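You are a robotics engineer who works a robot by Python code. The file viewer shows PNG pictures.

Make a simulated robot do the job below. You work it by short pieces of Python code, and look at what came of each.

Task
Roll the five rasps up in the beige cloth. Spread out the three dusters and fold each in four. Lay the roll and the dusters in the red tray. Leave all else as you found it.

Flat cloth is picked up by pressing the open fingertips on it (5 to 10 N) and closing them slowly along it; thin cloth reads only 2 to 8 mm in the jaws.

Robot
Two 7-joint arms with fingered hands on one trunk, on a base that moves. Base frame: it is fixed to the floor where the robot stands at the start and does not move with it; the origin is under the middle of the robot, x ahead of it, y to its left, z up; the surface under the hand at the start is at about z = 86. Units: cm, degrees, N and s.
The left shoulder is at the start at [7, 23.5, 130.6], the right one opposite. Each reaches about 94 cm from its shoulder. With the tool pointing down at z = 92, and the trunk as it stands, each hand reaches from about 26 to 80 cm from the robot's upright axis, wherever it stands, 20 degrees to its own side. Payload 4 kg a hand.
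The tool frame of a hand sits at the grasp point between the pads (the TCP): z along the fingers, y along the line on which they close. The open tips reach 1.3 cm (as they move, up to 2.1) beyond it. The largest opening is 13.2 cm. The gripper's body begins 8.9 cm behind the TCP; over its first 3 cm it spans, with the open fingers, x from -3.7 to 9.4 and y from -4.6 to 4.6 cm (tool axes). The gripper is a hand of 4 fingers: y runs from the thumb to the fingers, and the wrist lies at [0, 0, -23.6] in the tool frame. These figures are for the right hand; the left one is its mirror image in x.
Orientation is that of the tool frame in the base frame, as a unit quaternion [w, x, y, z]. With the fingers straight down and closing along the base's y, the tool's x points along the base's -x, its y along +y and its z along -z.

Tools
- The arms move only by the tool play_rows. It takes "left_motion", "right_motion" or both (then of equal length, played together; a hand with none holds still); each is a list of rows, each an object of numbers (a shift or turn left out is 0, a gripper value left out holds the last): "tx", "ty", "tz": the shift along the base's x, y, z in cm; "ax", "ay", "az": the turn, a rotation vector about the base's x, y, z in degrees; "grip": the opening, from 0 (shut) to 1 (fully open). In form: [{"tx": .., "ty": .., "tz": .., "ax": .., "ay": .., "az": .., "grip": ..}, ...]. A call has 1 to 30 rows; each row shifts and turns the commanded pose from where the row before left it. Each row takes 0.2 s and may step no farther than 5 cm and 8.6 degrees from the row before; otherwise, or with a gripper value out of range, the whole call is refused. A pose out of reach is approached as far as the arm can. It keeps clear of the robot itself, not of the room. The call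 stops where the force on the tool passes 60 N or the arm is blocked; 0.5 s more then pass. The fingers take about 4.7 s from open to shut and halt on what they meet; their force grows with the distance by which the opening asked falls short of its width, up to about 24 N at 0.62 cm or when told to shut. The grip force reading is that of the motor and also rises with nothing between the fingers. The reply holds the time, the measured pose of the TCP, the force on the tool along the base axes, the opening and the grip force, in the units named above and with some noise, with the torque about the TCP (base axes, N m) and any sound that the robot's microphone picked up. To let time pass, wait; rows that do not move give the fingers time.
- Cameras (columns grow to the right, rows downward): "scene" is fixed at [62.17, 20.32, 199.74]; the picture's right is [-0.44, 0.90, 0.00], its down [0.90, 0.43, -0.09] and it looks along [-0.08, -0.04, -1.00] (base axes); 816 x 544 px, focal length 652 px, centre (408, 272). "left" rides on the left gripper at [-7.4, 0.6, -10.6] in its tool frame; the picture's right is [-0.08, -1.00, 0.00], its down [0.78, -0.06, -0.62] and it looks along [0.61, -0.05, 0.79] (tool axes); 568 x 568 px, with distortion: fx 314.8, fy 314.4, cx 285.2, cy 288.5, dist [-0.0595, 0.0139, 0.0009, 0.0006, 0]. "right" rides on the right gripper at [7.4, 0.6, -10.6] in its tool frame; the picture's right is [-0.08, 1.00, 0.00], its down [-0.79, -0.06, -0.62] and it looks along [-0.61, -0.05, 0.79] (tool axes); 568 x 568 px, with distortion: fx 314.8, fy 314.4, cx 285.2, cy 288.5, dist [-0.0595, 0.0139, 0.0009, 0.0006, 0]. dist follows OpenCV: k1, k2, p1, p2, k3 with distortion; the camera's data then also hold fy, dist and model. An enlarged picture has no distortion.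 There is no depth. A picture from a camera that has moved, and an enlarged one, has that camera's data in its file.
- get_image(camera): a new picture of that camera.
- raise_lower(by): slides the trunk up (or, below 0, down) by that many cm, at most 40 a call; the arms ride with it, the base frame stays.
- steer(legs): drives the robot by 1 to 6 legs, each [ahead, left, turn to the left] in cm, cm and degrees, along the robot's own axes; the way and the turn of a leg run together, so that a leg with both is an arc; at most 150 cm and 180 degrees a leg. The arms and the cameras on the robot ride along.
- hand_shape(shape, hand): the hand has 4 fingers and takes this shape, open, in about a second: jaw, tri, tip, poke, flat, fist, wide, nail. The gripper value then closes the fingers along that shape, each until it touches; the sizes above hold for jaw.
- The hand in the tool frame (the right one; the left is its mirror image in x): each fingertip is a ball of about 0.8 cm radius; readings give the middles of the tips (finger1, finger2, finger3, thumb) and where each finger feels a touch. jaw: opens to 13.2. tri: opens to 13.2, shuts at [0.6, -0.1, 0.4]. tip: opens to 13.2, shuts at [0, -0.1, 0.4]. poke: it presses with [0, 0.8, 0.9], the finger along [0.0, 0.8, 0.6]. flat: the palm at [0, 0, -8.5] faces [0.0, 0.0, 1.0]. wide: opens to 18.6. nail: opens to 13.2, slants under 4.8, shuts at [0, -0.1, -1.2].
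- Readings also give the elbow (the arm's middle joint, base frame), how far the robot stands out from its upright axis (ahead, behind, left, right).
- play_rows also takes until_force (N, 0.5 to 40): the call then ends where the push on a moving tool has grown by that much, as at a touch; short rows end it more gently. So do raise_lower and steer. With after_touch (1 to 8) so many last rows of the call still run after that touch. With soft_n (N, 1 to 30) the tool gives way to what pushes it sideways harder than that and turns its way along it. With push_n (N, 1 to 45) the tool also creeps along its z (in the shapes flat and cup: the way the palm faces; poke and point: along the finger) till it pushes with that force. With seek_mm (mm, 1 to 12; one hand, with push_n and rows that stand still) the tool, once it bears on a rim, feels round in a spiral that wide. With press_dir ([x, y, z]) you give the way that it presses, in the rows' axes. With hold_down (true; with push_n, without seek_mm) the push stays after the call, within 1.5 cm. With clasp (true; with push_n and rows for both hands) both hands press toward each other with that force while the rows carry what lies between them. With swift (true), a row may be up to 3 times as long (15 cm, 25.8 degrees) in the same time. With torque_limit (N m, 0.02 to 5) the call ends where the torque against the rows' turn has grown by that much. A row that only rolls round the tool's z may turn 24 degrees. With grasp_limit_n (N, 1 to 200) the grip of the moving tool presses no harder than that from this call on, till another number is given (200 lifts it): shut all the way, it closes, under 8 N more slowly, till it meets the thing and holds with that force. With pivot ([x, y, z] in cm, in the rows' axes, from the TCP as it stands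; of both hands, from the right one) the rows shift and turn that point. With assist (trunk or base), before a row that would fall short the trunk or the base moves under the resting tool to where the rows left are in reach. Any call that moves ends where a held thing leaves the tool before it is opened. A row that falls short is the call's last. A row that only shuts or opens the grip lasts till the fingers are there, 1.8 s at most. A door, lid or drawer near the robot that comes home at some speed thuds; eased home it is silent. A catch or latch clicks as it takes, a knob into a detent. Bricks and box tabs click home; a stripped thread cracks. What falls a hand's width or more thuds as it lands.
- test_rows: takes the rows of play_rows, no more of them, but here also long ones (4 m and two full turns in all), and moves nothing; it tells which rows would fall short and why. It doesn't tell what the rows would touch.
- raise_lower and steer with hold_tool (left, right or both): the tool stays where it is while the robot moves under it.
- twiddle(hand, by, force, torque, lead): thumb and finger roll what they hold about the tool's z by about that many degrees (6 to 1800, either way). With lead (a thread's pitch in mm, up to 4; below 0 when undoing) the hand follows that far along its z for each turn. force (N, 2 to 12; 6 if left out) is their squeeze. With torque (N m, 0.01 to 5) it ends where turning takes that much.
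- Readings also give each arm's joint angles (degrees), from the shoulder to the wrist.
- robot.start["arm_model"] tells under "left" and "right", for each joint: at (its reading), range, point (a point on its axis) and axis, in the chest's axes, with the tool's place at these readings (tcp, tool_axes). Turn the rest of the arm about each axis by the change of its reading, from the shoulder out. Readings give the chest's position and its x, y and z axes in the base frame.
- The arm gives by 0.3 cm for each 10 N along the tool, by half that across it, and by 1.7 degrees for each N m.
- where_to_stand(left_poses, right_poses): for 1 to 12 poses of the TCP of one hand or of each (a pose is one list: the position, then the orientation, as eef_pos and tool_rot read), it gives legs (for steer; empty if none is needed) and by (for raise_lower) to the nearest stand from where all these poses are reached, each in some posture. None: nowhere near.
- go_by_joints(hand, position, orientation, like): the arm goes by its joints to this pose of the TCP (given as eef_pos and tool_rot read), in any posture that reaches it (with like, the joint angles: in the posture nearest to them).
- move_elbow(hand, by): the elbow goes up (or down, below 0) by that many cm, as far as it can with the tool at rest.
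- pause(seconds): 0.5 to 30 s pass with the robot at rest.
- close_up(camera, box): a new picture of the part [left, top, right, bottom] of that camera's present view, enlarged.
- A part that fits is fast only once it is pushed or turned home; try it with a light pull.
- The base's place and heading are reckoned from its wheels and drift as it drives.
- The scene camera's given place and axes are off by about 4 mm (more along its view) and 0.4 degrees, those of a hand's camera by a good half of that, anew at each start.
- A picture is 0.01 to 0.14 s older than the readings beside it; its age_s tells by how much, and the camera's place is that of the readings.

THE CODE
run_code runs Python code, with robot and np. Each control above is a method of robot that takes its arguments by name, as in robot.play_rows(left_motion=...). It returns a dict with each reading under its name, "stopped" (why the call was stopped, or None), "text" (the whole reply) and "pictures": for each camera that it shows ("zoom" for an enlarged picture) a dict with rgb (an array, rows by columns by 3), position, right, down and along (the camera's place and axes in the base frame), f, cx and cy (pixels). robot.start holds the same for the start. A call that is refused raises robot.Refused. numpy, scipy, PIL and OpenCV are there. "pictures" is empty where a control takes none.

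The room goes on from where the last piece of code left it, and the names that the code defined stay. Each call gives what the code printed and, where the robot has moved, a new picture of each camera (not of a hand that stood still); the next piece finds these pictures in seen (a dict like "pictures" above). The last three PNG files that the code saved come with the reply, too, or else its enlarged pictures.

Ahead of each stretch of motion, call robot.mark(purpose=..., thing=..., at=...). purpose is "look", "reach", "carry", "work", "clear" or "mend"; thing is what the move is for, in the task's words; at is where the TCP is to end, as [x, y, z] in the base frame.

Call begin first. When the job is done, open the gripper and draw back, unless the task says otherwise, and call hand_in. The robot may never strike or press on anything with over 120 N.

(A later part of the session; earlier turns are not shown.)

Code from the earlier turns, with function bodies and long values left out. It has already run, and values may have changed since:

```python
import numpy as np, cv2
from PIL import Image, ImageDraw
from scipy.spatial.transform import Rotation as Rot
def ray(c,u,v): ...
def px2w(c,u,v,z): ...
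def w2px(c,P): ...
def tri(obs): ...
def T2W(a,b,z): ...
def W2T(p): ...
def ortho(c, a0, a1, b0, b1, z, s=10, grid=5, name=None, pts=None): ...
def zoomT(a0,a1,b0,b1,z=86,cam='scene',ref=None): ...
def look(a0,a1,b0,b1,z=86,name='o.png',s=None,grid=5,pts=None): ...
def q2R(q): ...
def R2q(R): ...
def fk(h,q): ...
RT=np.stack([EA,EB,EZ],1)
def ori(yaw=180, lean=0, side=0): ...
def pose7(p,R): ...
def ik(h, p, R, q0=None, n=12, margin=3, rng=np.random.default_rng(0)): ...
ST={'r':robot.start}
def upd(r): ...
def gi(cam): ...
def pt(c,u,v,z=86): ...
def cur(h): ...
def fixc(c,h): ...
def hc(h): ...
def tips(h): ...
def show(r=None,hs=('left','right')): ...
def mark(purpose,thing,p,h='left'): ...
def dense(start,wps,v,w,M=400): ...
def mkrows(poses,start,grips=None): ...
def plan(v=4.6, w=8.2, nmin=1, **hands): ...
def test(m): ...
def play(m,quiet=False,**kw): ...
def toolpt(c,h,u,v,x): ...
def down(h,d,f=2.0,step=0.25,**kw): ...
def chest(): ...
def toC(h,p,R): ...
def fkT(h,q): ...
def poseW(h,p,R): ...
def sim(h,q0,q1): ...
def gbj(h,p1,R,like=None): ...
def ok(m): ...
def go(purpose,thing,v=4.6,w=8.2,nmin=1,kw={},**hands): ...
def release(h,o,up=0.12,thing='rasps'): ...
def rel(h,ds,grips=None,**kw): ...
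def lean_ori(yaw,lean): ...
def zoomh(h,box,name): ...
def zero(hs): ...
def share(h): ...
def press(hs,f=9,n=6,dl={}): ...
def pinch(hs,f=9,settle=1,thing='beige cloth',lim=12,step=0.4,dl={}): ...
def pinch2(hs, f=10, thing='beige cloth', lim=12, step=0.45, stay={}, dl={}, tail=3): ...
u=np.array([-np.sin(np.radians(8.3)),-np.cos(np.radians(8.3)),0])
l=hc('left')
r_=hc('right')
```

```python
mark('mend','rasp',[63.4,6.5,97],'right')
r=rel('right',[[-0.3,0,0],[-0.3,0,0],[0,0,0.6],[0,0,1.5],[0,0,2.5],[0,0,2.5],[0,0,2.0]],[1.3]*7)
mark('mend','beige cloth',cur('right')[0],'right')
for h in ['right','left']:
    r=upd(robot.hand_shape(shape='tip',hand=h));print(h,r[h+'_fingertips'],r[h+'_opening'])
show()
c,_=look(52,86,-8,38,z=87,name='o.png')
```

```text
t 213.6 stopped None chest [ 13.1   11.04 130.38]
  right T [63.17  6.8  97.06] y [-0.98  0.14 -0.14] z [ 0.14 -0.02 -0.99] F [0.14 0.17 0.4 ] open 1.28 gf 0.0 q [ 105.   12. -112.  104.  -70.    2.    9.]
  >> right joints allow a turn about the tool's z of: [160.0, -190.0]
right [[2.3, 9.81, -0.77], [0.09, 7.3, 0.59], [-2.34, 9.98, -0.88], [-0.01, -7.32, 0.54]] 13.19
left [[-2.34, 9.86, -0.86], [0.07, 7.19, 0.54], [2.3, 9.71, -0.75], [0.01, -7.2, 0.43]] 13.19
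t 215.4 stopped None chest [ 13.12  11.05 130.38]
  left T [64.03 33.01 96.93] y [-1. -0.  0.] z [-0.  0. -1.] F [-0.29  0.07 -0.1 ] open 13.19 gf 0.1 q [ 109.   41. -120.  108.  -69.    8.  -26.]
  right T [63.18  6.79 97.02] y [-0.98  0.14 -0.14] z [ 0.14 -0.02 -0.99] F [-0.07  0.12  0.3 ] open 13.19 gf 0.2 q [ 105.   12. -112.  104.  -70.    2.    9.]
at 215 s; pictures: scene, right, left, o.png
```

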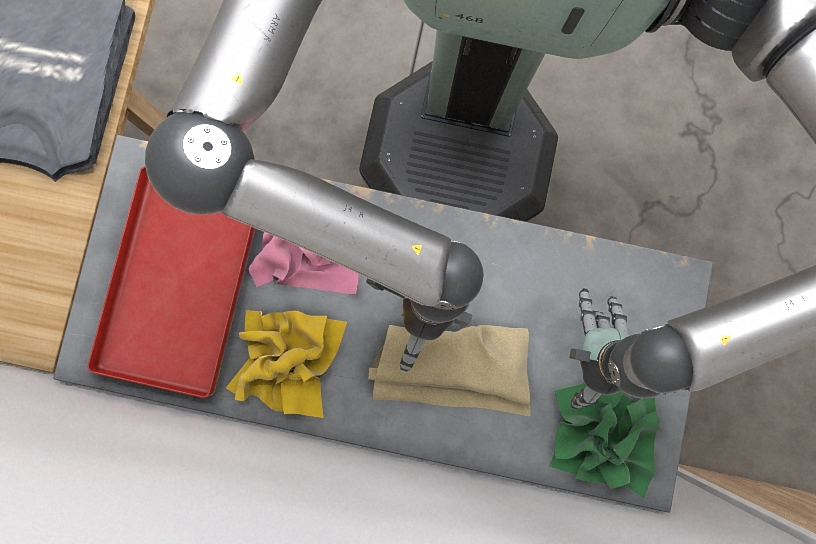

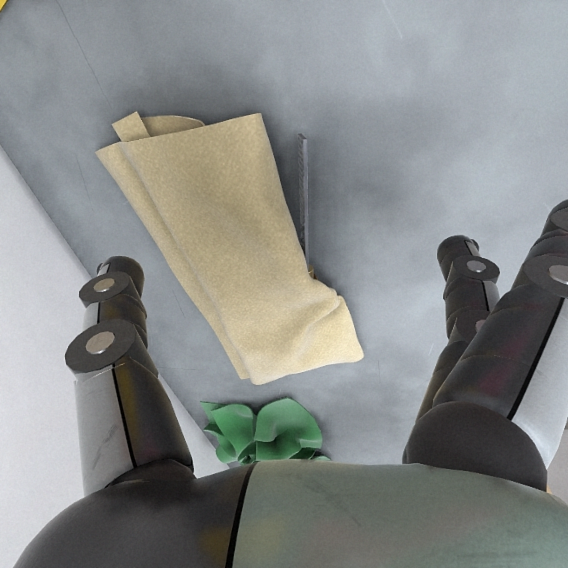

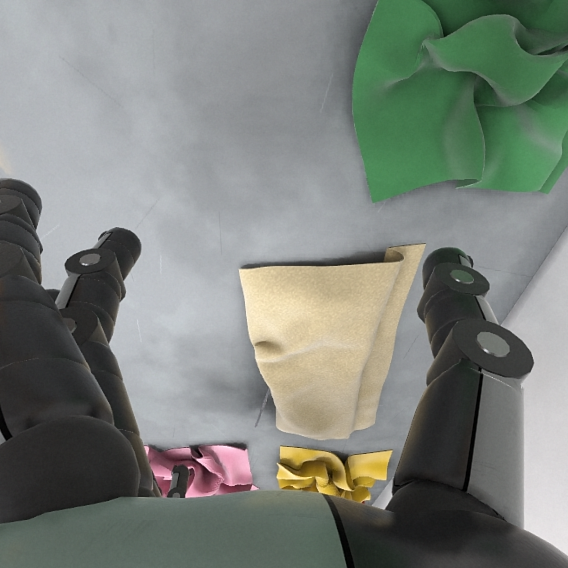

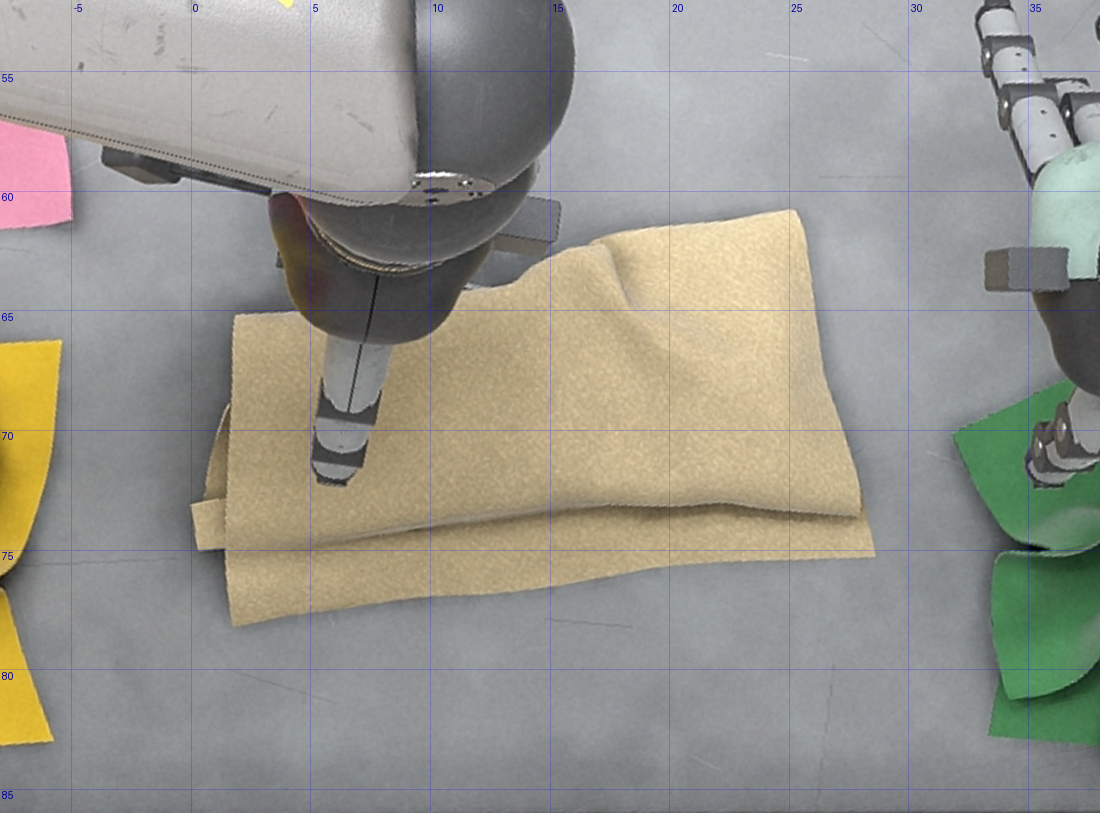

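```python
RR=ori(279,12);RL=ori(93,12)
go('mend','beige cloth',right=[((76.3,5.0,91.5),RR,3.6)],left=[((74.6,23.6,91.5),RL,3.6)])
for h in ['right','left']: print(h,tips(h))
cr=hc('right');cl=hc('left')
a=ortho(cr,68,82,-3,13,86.2,s=40,grid=1,pts=[tips('right')[1],tips('right')[3]],name='r.png')
a=ortho(cl,68,82,16,32,86.2,s=40,grid=1,pts=[tips('left')[1],tips('left')[3]],name='l.png')
```

```text
t 219.1 stopped None chest [ 13.19  11.01 130.45]
  right T [76.29  4.92 91.45] y [ 0.16 -0.99  0.03] z [ 0.2   0.   -0.98] F [-0.14 -0.17  0.2 ] open 3.72 gf 0.0 q [ 103.    5. -128.   78.  -52.    8. -113.]
  left T [74.57 23.56 91.47] y [-0.05  1.   -0.02] z [ 0.21 -0.01 -0.98] F [-0.19  0.05 -0.1 ] open 3.67 gf 0.1 q [ 104.   21. -128.   91.  -52.    1. -107.]
  >> left joints allow a turn about the tool's z of: [70.0, -290.0] | right joints allow a turn about the tool's z of: [300.0, -70.0]
right [[79.85 -4.88 93.41]
 [76.79  2.4  91.03]
 [75.44 -5.24 92.15]
 [75.9   7.69 91.07]]
left [[76.19 33.53 92.64]
 [74.6  26.17 90.94]
 [71.54 33.46 91.96]
 [74.73 20.95 91.24]]
at 219 s; pictures: scene, right, left, r.png, l.png
```

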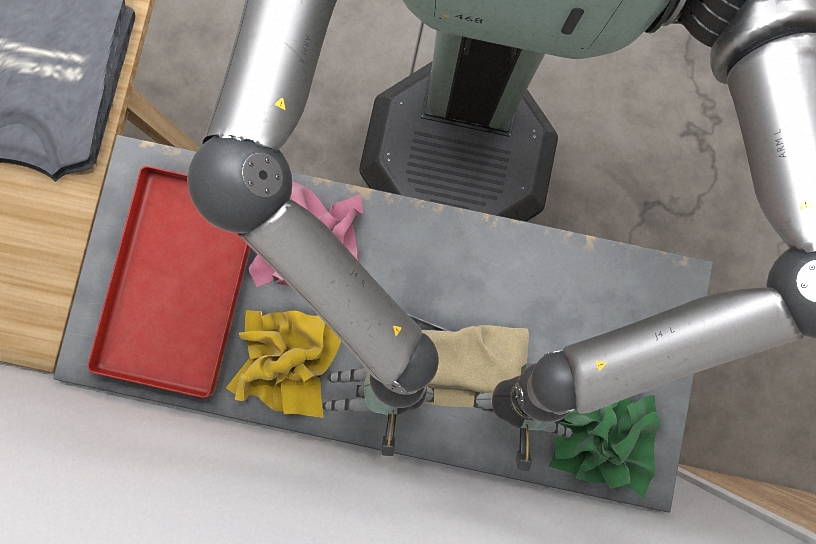

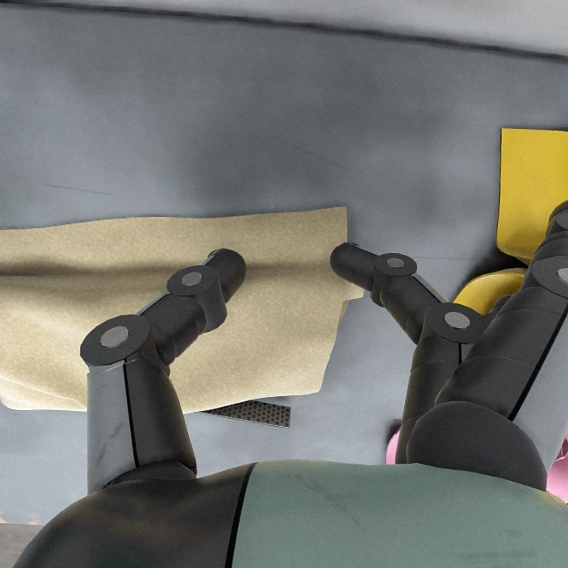

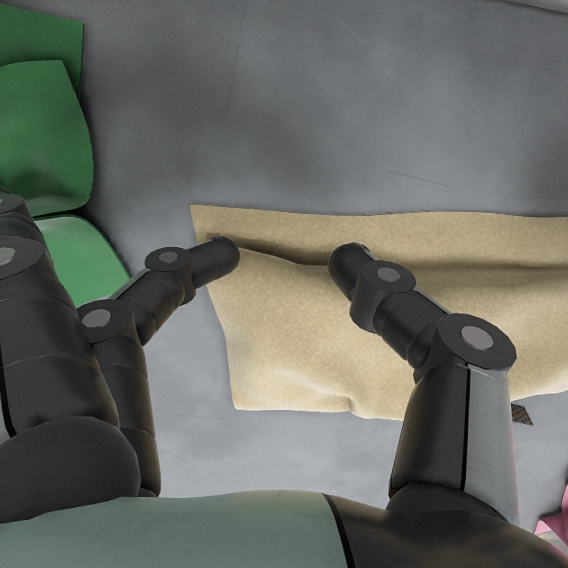

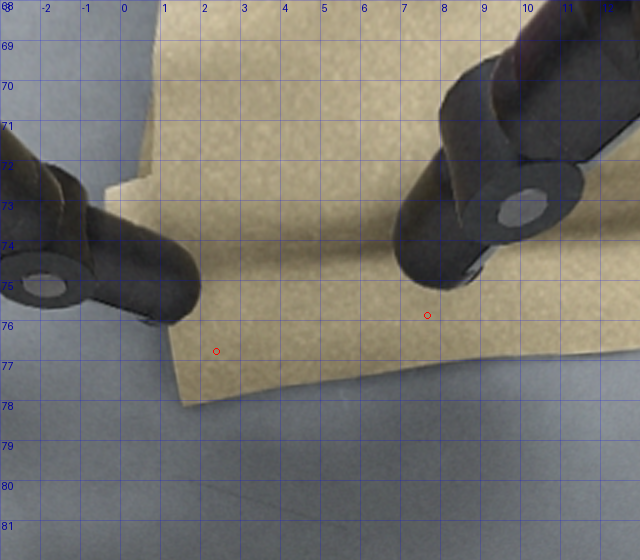

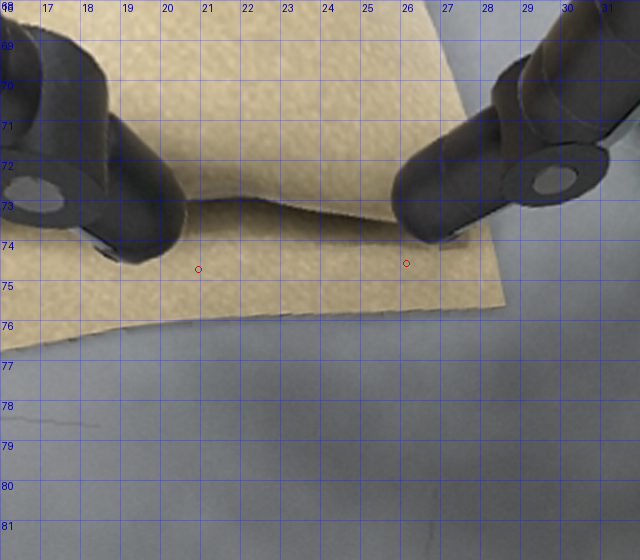

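```python
zero(['left','right'])
print(ST['r']['left_fingertips'],ST['r']['right_fingertips'])
def level(R,d=0):
    # turn about tool x so that tool y is level (d>0: thumb lower by d degrees)
    for _ in range(3):
        e=np.arcsin(R[2,1])-np.radians(d); ax=R[:,0]
        s=np.sign(np.cross(ax,R[:,1])[2]); R=Rot.from_rotvec(-ax*s*e/abs(np.cross(ax,R[:,1])[2])).as_matrix()@R
    return R
RR=level(ori(279,12),0);RL=level(ori(93,12),1.0)
print(RR[:,1],RL[:,1])
go('mend','beige cloth',v=2.0,right=[((76.45,5.3,87.9),RR)],left=[((74.95,23.6,87.75),RL)])
press(['left','right'],f=9,n=7)
for h in ['right','left']: print(h,tips(h)[[1,3]])
```

```text
[[-2.34, 9.86, -0.86], [-0.05, 2.61, 0.51], [2.35, 10.03, -1.16], [0.03, -2.61, 0.27]] [[2.27, 10.29, -1.22], [0.0, 2.55, 0.51], [-2.31, 9.92, -0.88], [-0.01, -2.81, 0.3]]
[ 0.16 -0.99 -0.  ] [-0.06  1.    0.02]
t 220.2 stopped None chest [ 13.21  10.96 130.67]
  right T [76.48  5.21 87.91] y [ 0.16 -0.99  0.01] z [ 0.2   0.03 -0.98] F [-0.14 -0.17  0.4 ] open 3.72 gf 0.1 q [  98.    5. -128.   75.  -50.    6. -116.]
  left T [74.93 23.48 87.83] y [-0.06  1.    0.02] z [ 0.2   0.03 -0.98] F [0.34 0.12 0.2 ] open 3.67 gf 0.0 q [  98.   19. -126.   85.  -54.   -2. -110.]
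  >> left joints allow a turn about the tool's z of: [70.0, -300.0] | right joints allow a turn about the tool's z of: [310.0, -70.0]
left thumb share,F,x (0.98, 10.8, -0.1) z 87.23 tips z [-0.86  0.51 -1.16  0.35] [-0.24, -0.1, -0.09] None
right thumb share,F,x (0.63, 10.2, -0.3) z 87.49000000000001 tips z [-1.22  0.51 -0.88  0.29] [0.06, 0.05, 0.03] None
right [[77.01  2.81 86.99]
 [76.27  7.92 87.23]]
left [[75.03 26.05 86.76]
 [75.25 20.81 86.87]]
at 222 s; pictures: scene, right, left
```

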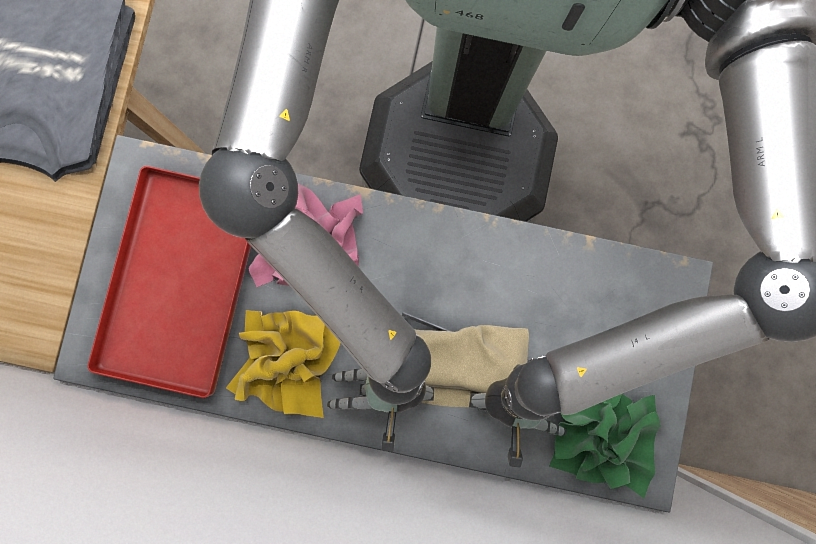

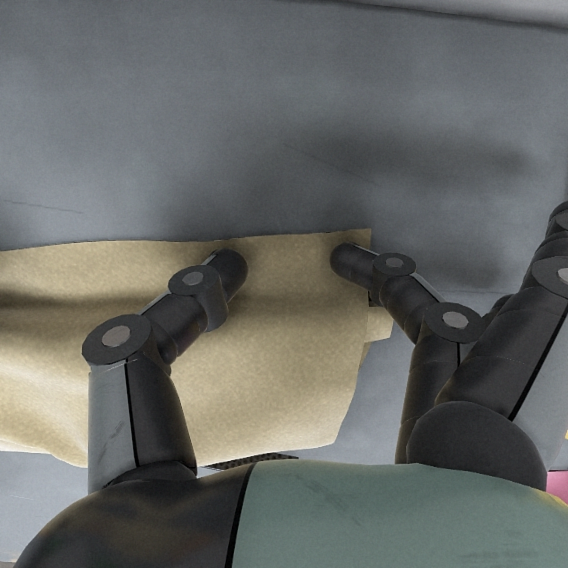

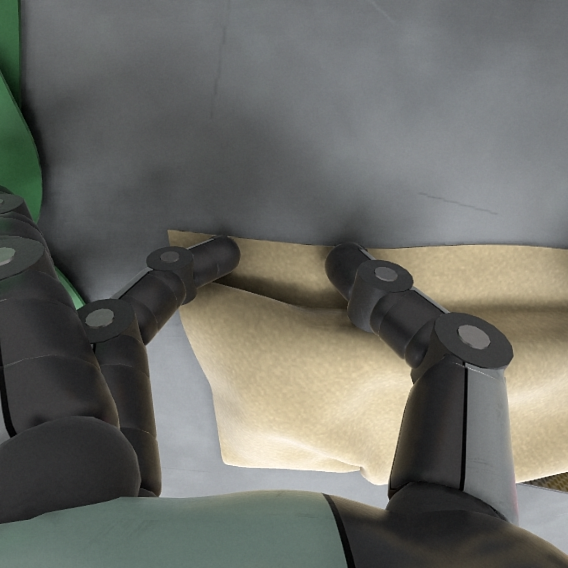

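```python
pinch2(['left','right'],f=10,stay={'left':1,'right':1},dl={'left':-2.2,'right':-1.0},lim=13)
for h in ['left','right']: print(h,share(h))
zoomh('left',[160,160,400,400],'l.png');zoomh('right',[160,160,400,400],'r.png')
```

```text
t 224.6 stopped None chest [ 12.91  10.9  130.67]
  left T [75.24 21.81 87.1 ] y [-0.05  1.   -0.02] z [ 0.21 -0.01 -0.98] F [-0.49 -2.04  7.7 ] open 0.61 gf 12.9 q [  96.   18. -125.   83.  -52.   -2. -111.]
  right T [76.4   6.88 87.3 ] y [ 0.16 -0.99 -0.02] z [ 0.2   0.05 -0.98] F [-1.35 -1.32 10.9 ] open 1.14 gf 13.0 q [  96.    4. -128.   73.  -50.    6. -116.]
  >> left_mean force: [-0.09, -2.01, 6.86] | left_touch: [-, -, [2.47, 8.23, 0.74], -] | right_mean force: [-0.73, -1.99, 10.03] | right_touch: [-, -, [-2.37, 8.33, 0.79], [-0.57, -1.23, 1.29]] | left joints allow a turn about the tool's z of: [70.0, -300.0] | right joints allow a turn about the tool's z of: [320.0, -70.0]
left [[-2.27, 8.01, 0.32], [0.0, 0.19, 0.17], [2.27, 8.23, 0.13], [0.0, -1.13, 0.21]]
right [[2.24, 7.67, 0.36], [0.05, 0.58, 0.19], [-2.29, 8.36, 0.1], [0.04, -1.07, 0.09]]
left (-1.5, 7.7, 1.8)
right (0.66, 10.8, -0.6)
at 225 s; pictures: scene, right, left, l.png, r.png
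```

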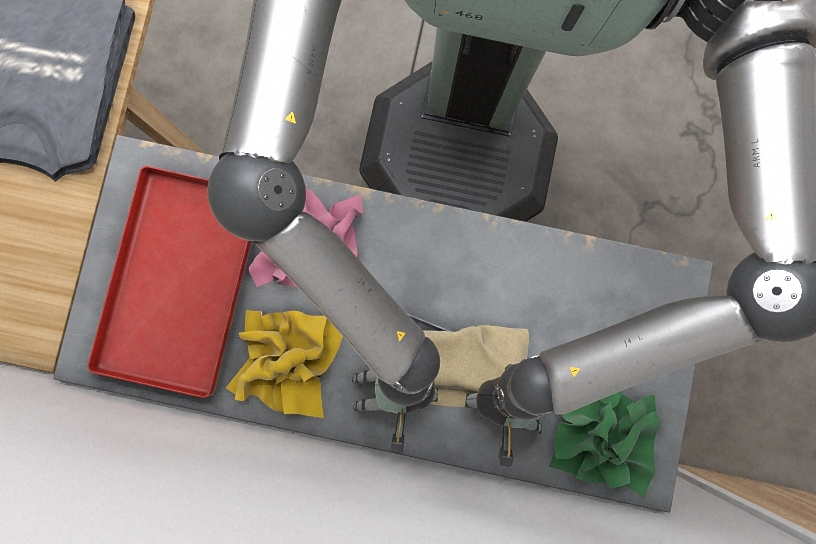

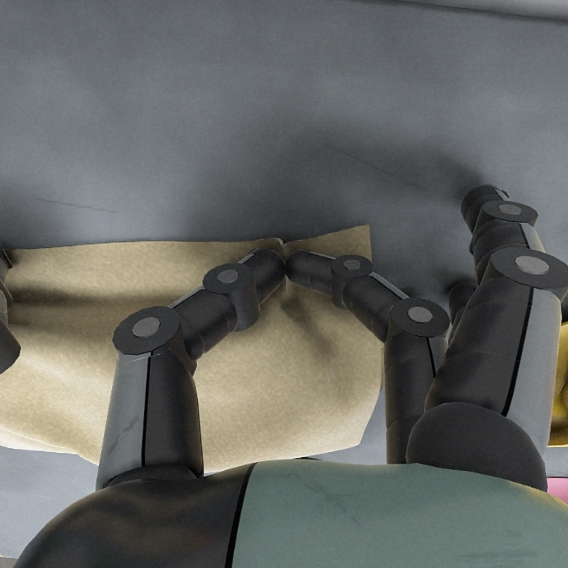

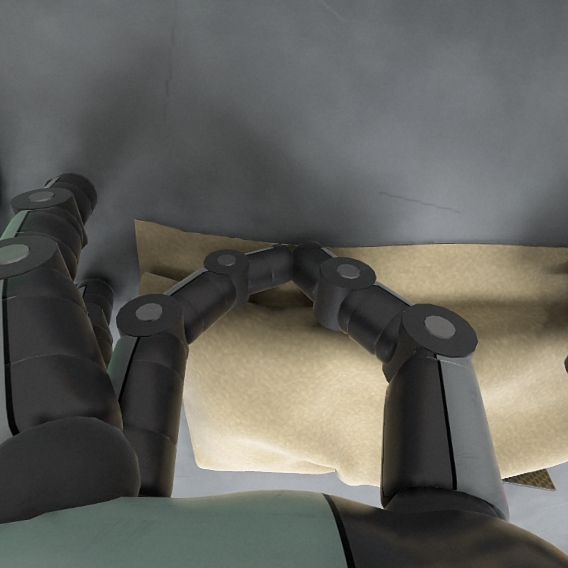

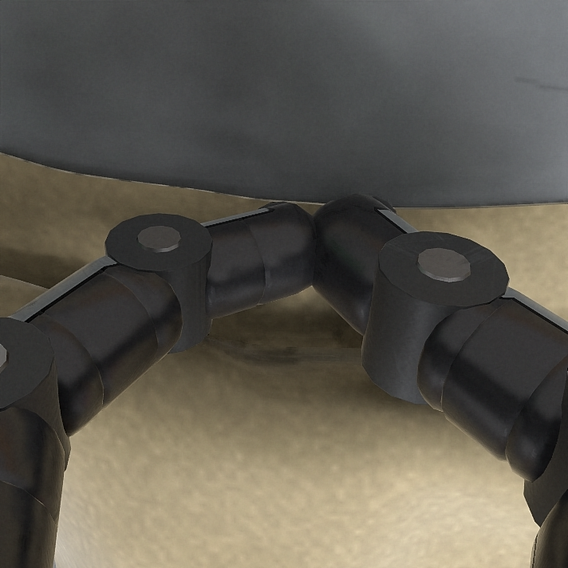

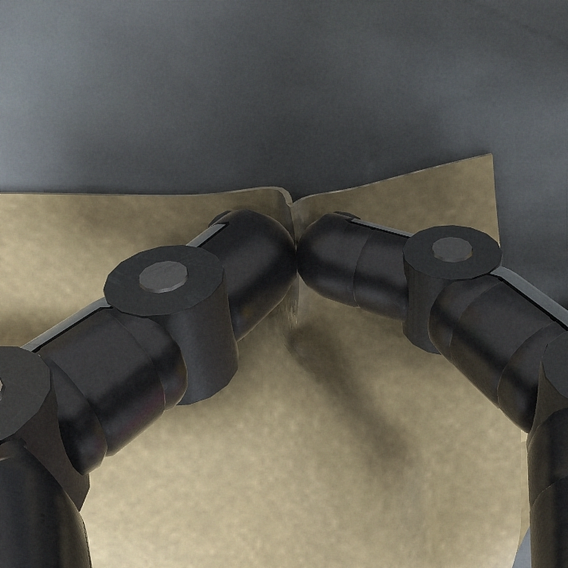

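```python
def slide(hands,f,n,purpose='mend',thing='beige cloth',grips=None,tail=0,**kw):
    # hands: h -> (shift in table frame, end orientation or None); pressing with f
    m={}
    for h,(d,R) in hands.items():
        p0,R0=cur(h);R=R0 if R is None else R
        rv=np.degrees(Rot.from_matrix(RT@R@R0.T@RT.T).as_rotvec());w=RT@np.array(d,float)
        rows=[]
        for i in range(n):
            row=dict(tx=float(w[0]/n),ty=float(w[1]/n),tz=float(w[2]/n),ax=float(rv[0]/n),ay=float(rv[1]/n),az=float(rv[2]/n))
            if grips and h in grips: row['grip']=grips[h]/13.2
            rows.append(row)
        m[h+'_motion']=rows+[{'tz':0}]*tail
    h=list(hands)[0];mark(purpose,thing,cur(h)[0]+np.array(hands[h][0],float),h)
    r=upd(robot.play_rows(**m,push_n=f,**kw));show(r,list(hands));return r
RR=level(ori(279,22),2.5);RL=level(ori(93,22),2.5)
slide({'left':([4.3,0.3,0],RL),'right':([3.6,-0.2,0],RR)},6,9,grips={'left':1.5,'right':1.5},tail=1)
for h in ['right','left']: print(h,tips(h))
c,_=look(52,86,-8,38,z=87,name='o.png')
```

```text
t 227.5 stopped None chest [ 13.14  10.96 130.67]
  left T [79.45 22.12 87.37] y [-0.08  1.    0.04] z [ 0.37  0.06 -0.93] F [-0.41 -0.83  3.4 ] open 1.39 gf 0.2 q [  96.   15. -126.   81.  -51.  -12. -109.]
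  right T [79.68  6.7  87.67] y [ 0.16 -0.99  0.04] z [ 0.37  0.02 -0.93] F [-0.82 -0.01  1.  ] open 1.55 gf 0.0 q [  97.    3. -129.   74.  -47.   -5. -114.]
  >> left_touch: [-, -, -, [0.6, -2.09, 1.44]] | right_touch: [-, -, -, [-0.68, -1.98, 1.49]] | left joints allow a turn about the tool's z of: [70.0, -360.0] | right joints allow a turn about the tool's z of: [360.0, -70.0]
right [[82.9  -3.01 90.07]
 [80.11  5.13 87.3 ]
 [78.73 -3.82 88.31]
 [79.57  8.46 87.23]]
left [[80.3  32.33 89.8 ]
 [79.54 23.69 86.88]
 [76.1  32.17 87.99]
 [79.76 20.22 86.89]]
at 228 s; pictures: scene, right, left, o.png
```

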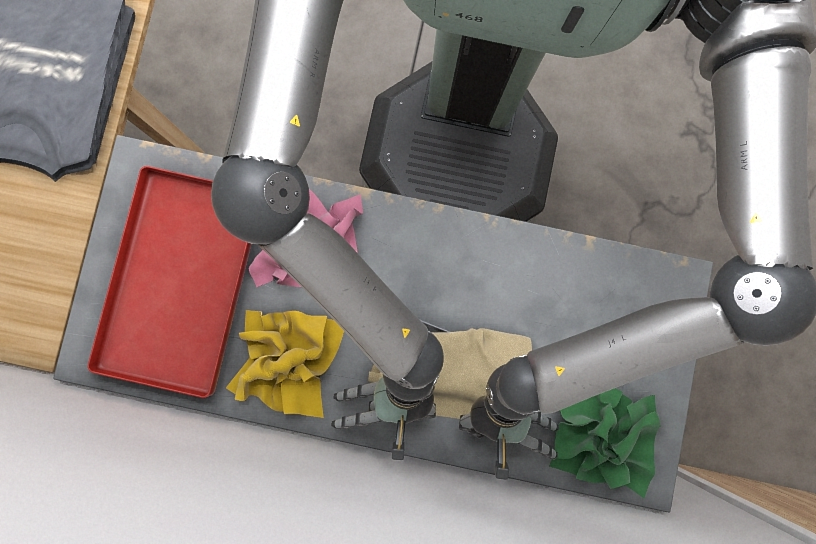

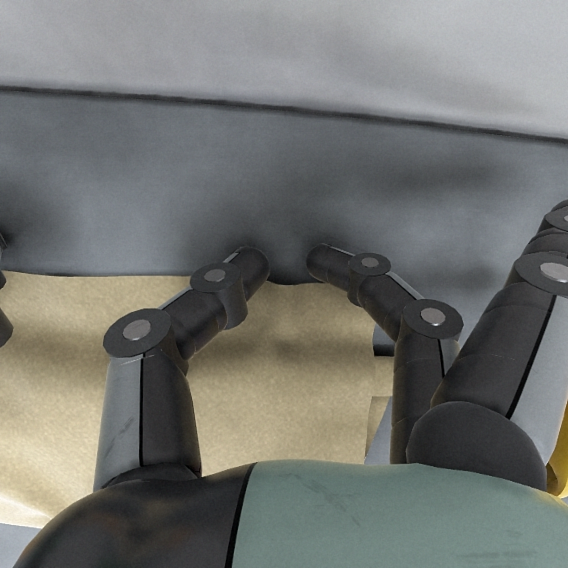

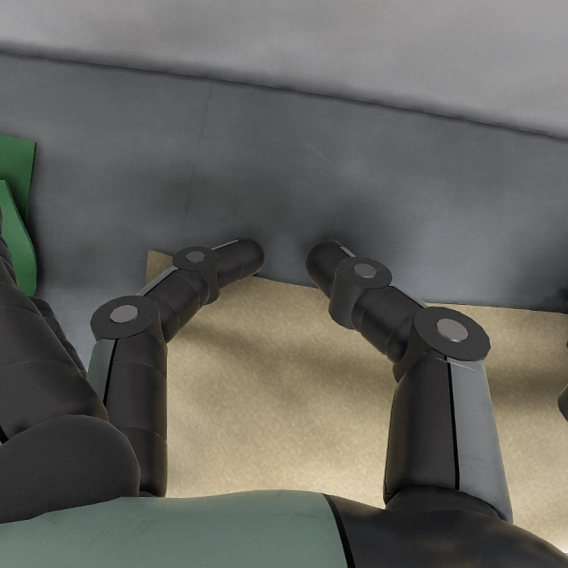

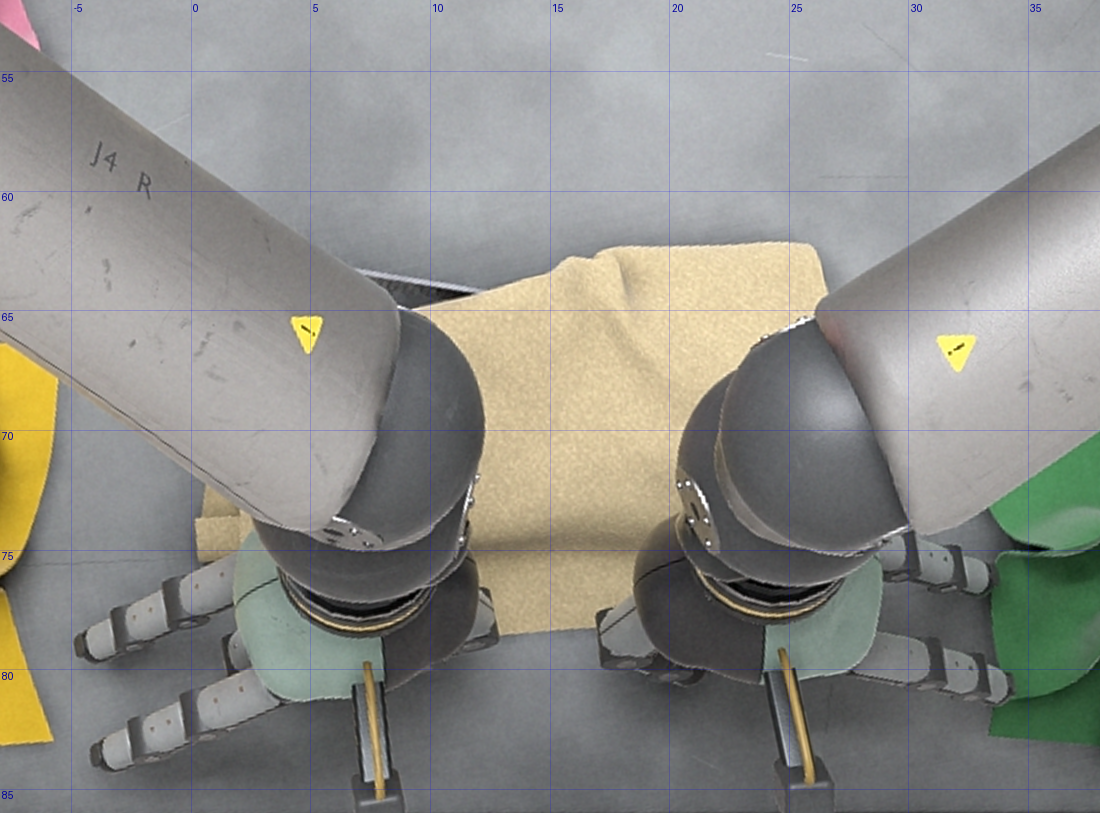

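```python
go('mend','beige cloth',right=[((79,6.3,90.5),ori(272,20)),((75.5,4.5,94.5),ori(186,0))],left=[((78.8,22.6,90.3),ori(100,20)),((75,25.5,94.5),ori(180,0))])
for h in ['right','left']:
    r=upd(robot.hand_shape(shape='jaw',hand=h))
show()
cr=hc('right');cl=hc('left')
a=ortho(cr,62,84,-3,22,86.2,s=36,grid=1,name='r.png')
a=ortho(cl,62,84,8,33,86.2,s=36,grid=1,name='l.png')
c,_=look(52,86,-8,38,z=87,name='o.png')
```

```text
t 231.4 stopped None chest [ 13.22  10.98 130.51]
  right T [75.54  4.5  94.47] y [-0.99 -0.1   0.  ] z [-0. -0. -1.] F [-0.41 -0.    0.8 ] open 1.48 gf 0.2 q [  96.    5. -112.   62.  -74.   15.  -38.]
  left T [75.01 25.55 94.32] y [-1.    0.    0.01] z [-0.01  0.   -1.  ] F [-0.58 -0.27 -0.2 ] open 1.48 gf 0.0 q [  97.   21. -113.   74.  -72.   12.  -37.]
  >> left joints allow a turn about the tool's z of: [150.0, -210.0] | right joints allow a turn about the tool's z of: [210.0, -160.0]
t 233.2 stopped None chest [ 13.22  10.99 130.5 ]
  left T [75.03 25.56 94.3 ] y [-1.    0.    0.01] z [-0.01  0.   -1.  ] F [-0.51  0.02 -0.1 ] open 13.11 gf 0.1 q [  97.   21. -113.   74.  -72.   12.  -37.]
  right T [75.55  4.52 94.46] y [-0.99 -0.11  0.  ] z [-0. -0. -1.] F [-0.32 -0.03  0.5 ] open 13.19 gf 0.1 q [  96.    5. -112.   62.  -74.   15.  -38.]
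at 233 s; pictures: scene, right, left, r.png, l.png, o.png
```

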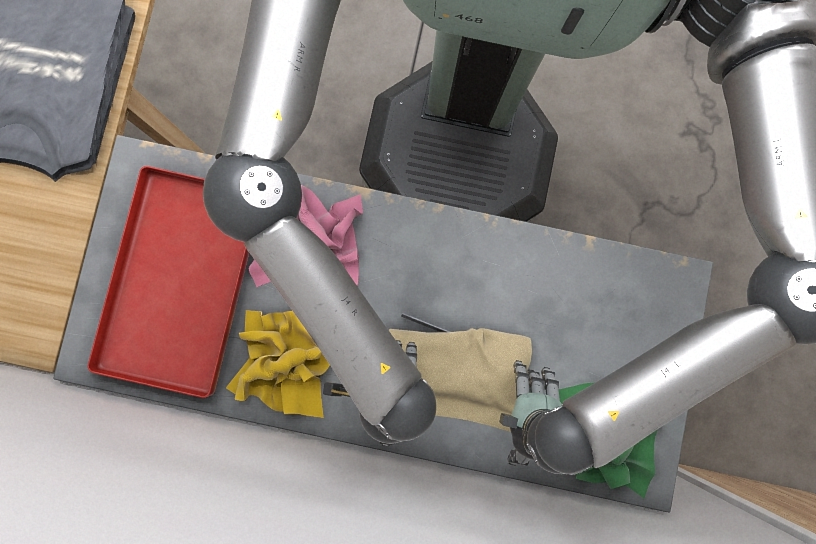

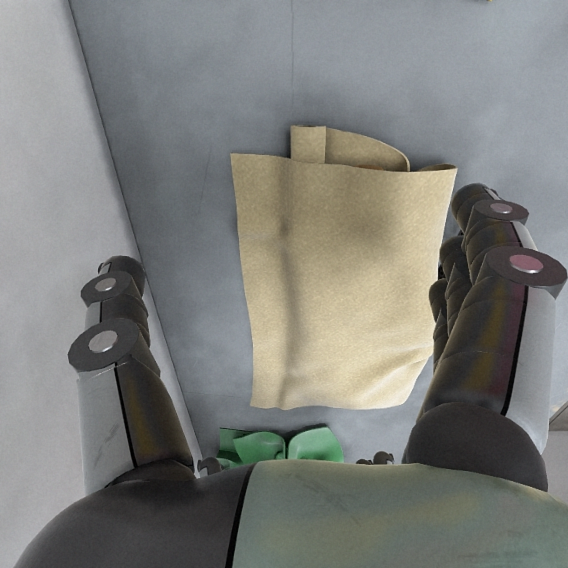

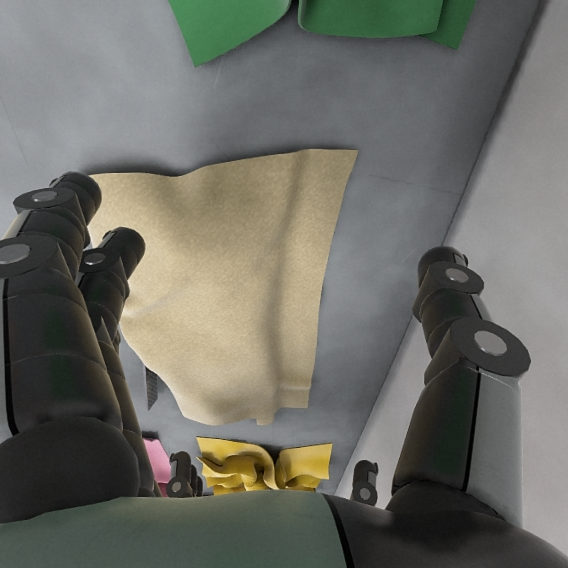

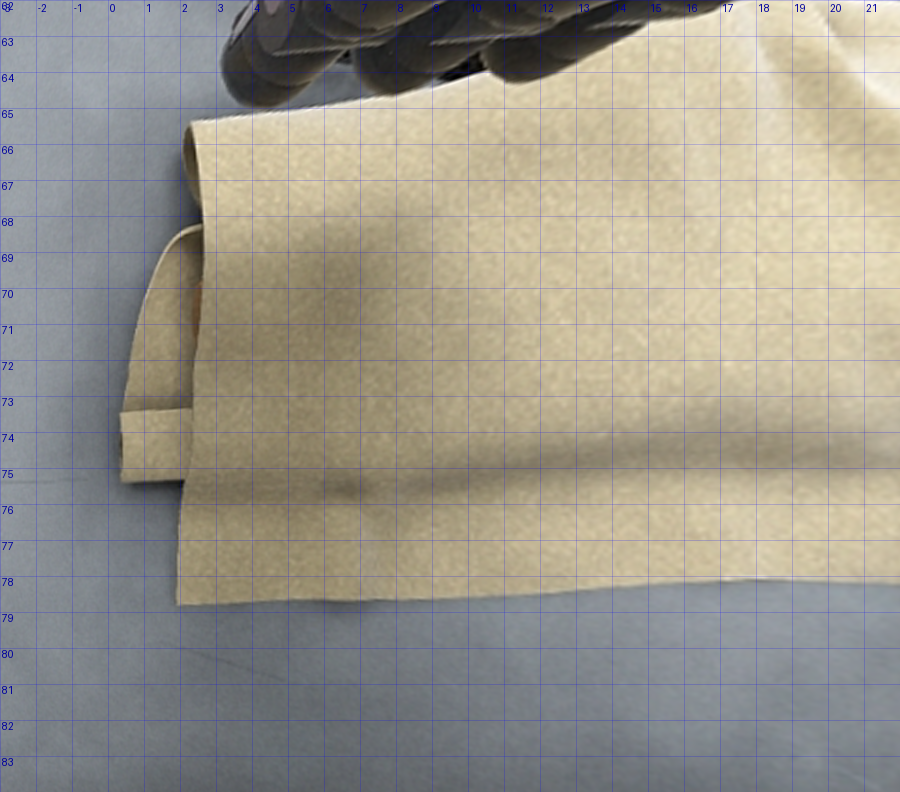

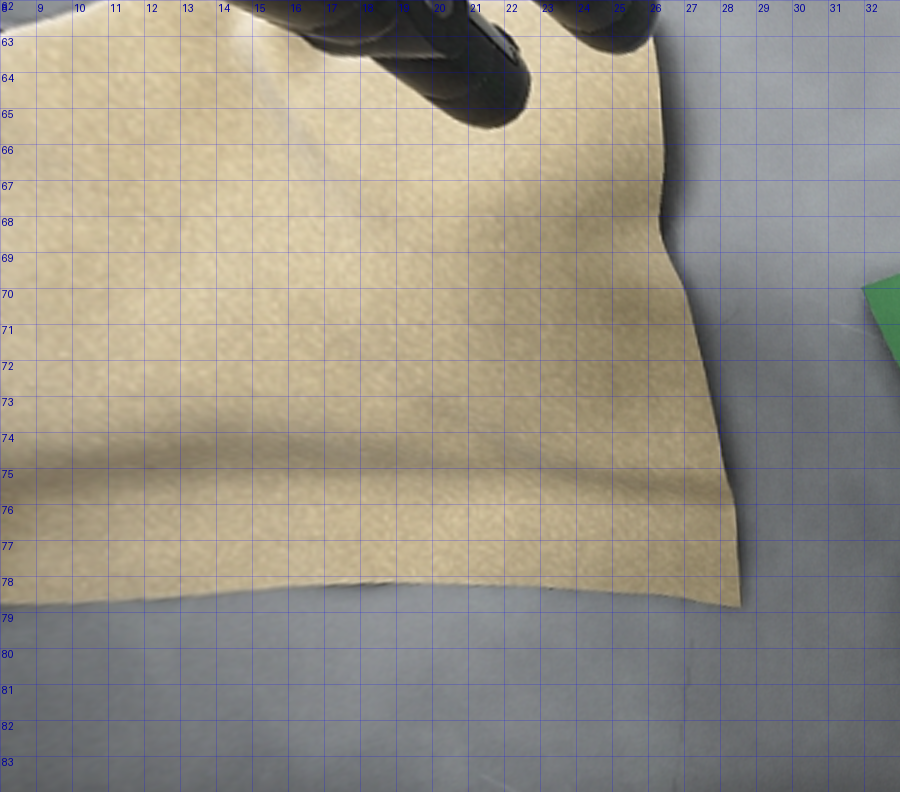

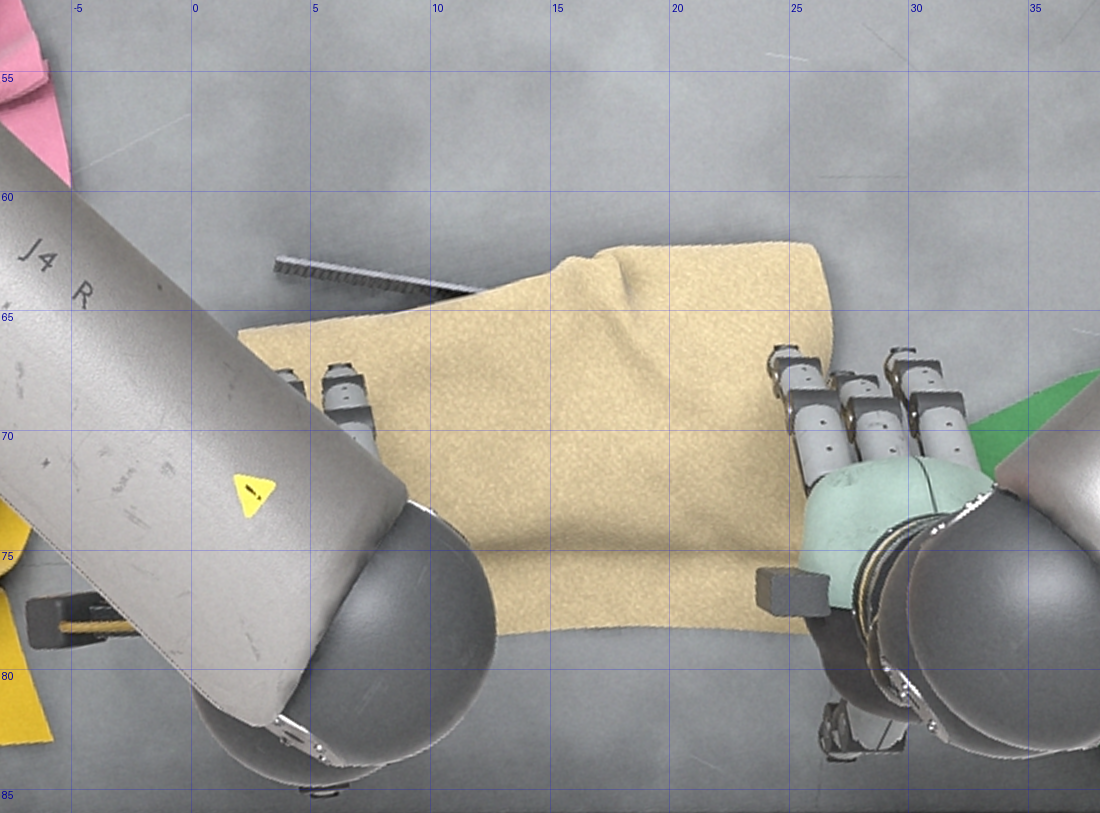

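```python
R15=ori(180,15)
go('mend','beige cloth',v=1.2,nmin=18,right=[((77.3,4.9,91.5),ori(181,12),1.5),((78.2,5.0,88.4),R15,1.5)],left=[((77.2,25.4,91.5),ori(180,12),1.5),((78.1,25.4,88.25),R15,1.5)])
for h in ['right','left']: print(h,tips(h))
zero(['left','right'])
cr=hc('right');cl=hc('left')
a=ortho(cr,70,84,-3,13,86.2,s=40,grid=1,pts=list(tips('right')),name='r.png')
a=ortho(cl,70,84,17,33,86.2,s=40,grid=1,pts=list(tips('left')),name='l.png')
```

```text
t 237.3 stopped None chest [ 13.21  11.01 130.34]
  right T [78.21  5.   88.38] y [-0.97  0.   -0.26] z [ 0.26  0.   -0.97] F [0.12 0.07 0.6 ] open 1.48 gf 0.0 q [  90.    9. -113.   71.  -62.   -6.  -26.]
  left T [78.01 25.49 88.31] y [-0.97 -0.   -0.26] z [ 0.26  0.   -0.97] F [-0.22 -0.05 -0.3 ] open 1.41 gf 0.1 q [  92.   25. -116.   82.  -57.   -8.  -32.]
  >> left joints allow a turn about the tool's z of: [150.0, -220.0] | right joints allow a turn about the tool's z of: [220.0, -160.0]
right [[76.91  2.64 87.48]
 [76.92  5.03 87.55]
 [76.89  7.39 87.48]
 [79.97  5.02 88.41]]
left [[76.72 27.72 87.39]
 [76.71 25.45 87.43]
 [76.75 23.26 87.48]
 [79.73 25.48 88.31]]
at 237 s; pictures: scene, right, left, r.png, l.png
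```

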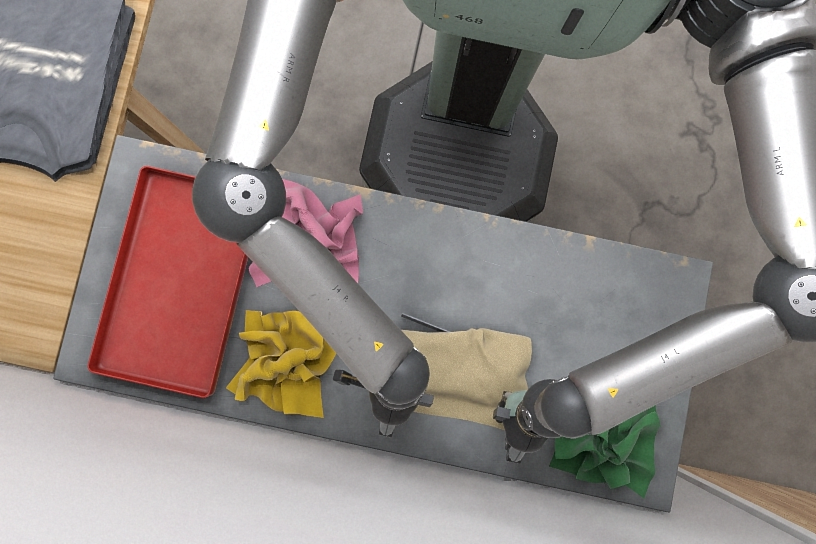

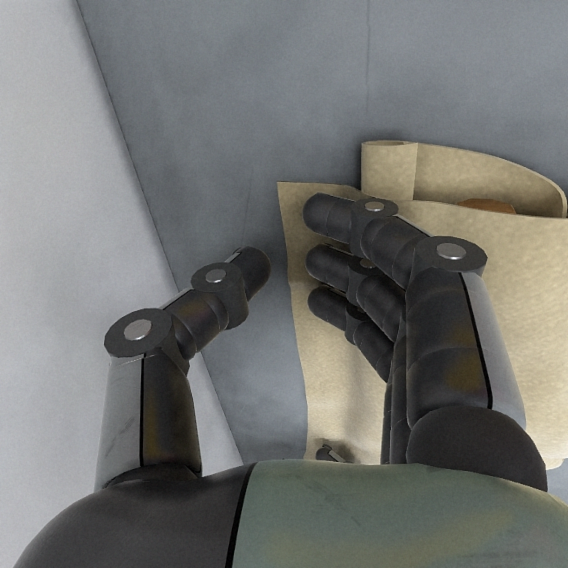

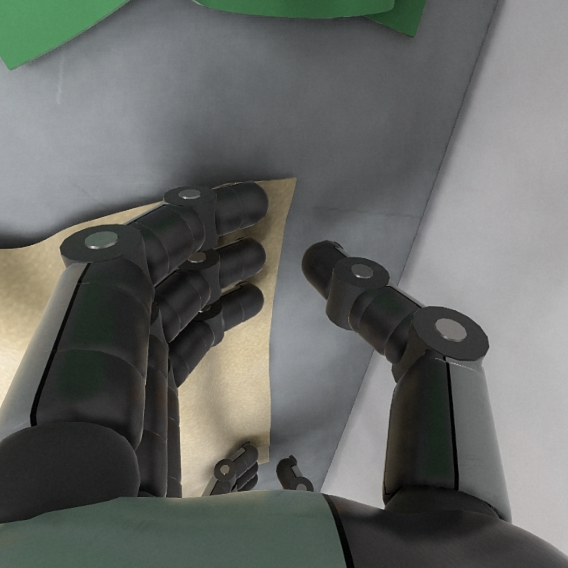

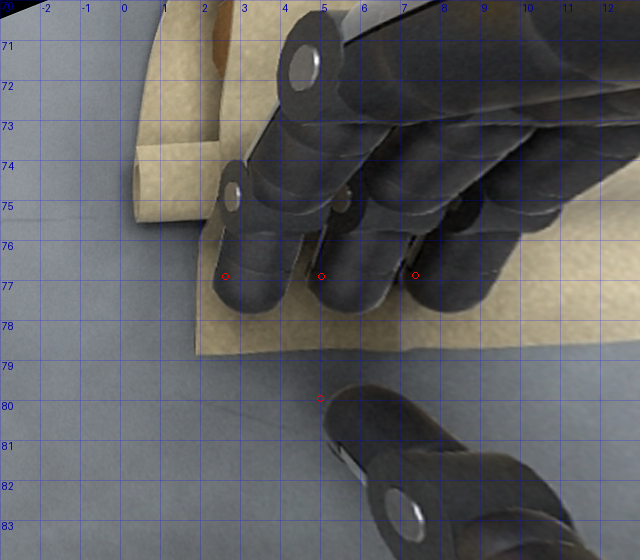

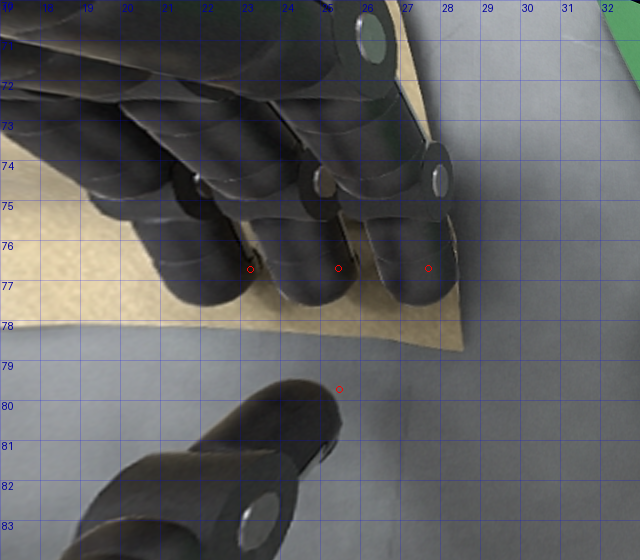

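```python
mark('mend','beige cloth',cur('left')[0]+[0,0,-0.6],'left')
press(['left','right'],f=7,n=6)
slide({'left':([3.4,0,0],None),'right':([3.2,0,0],None)},7,7,tail=1)
for h in ['right','left']: print(h,tips(h))
c,_=look(52,86,-8,38,z=87,name='o.png')
```

```text
left thumb share,F,x (-0.01, 7.5, -0.2) z 87.43 tips z [0.55 0.51 0.54 0.45] [0.0, 0.07, 0.01] None
right thumb share,F,x (0.28, 5.9, -0.3) z 87.83000000000001 tips z [0.53 0.47 0.53 0.43] [-0.01, 0.04, 0.02] None
t 241.2 stopped None chest [ 13.07  10.98 130.33]
  left T [81.66 25.41 87.57] y [-0.97 -0.   -0.26] z [ 0.26 -0.   -0.97] F [-1.48 -0.57  3.  ] open 1.46 gf 0.1 q [  90.   20. -116.   70.  -56.   -3.  -38.]
  right T [81.51  5.1  87.85] y [-0.97  0.   -0.26] z [ 0.26  0.   -0.97] F [-1.67 -0.52  4.1 ] open 1.5 gf 0.1 q [  89.    5. -114.   59.  -60.   -2.  -32.]
  >> left joints allow a turn about the tool's z of: [150.0, -360.0] | right joints allow a turn about the tool's z of: [360.0, -160.0]
right [[80.31  2.77 86.87]
 [80.1   5.06 86.96]
 [80.06  7.35 86.9 ]
 [83.28  5.12 87.88]]
left [[80.31 27.73 86.55]
 [80.2  25.45 86.6 ]
 [80.3  23.08 86.58]
 [83.38 25.4  87.56]]
at 241 s; pictures: scene, right, left, o.png
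```

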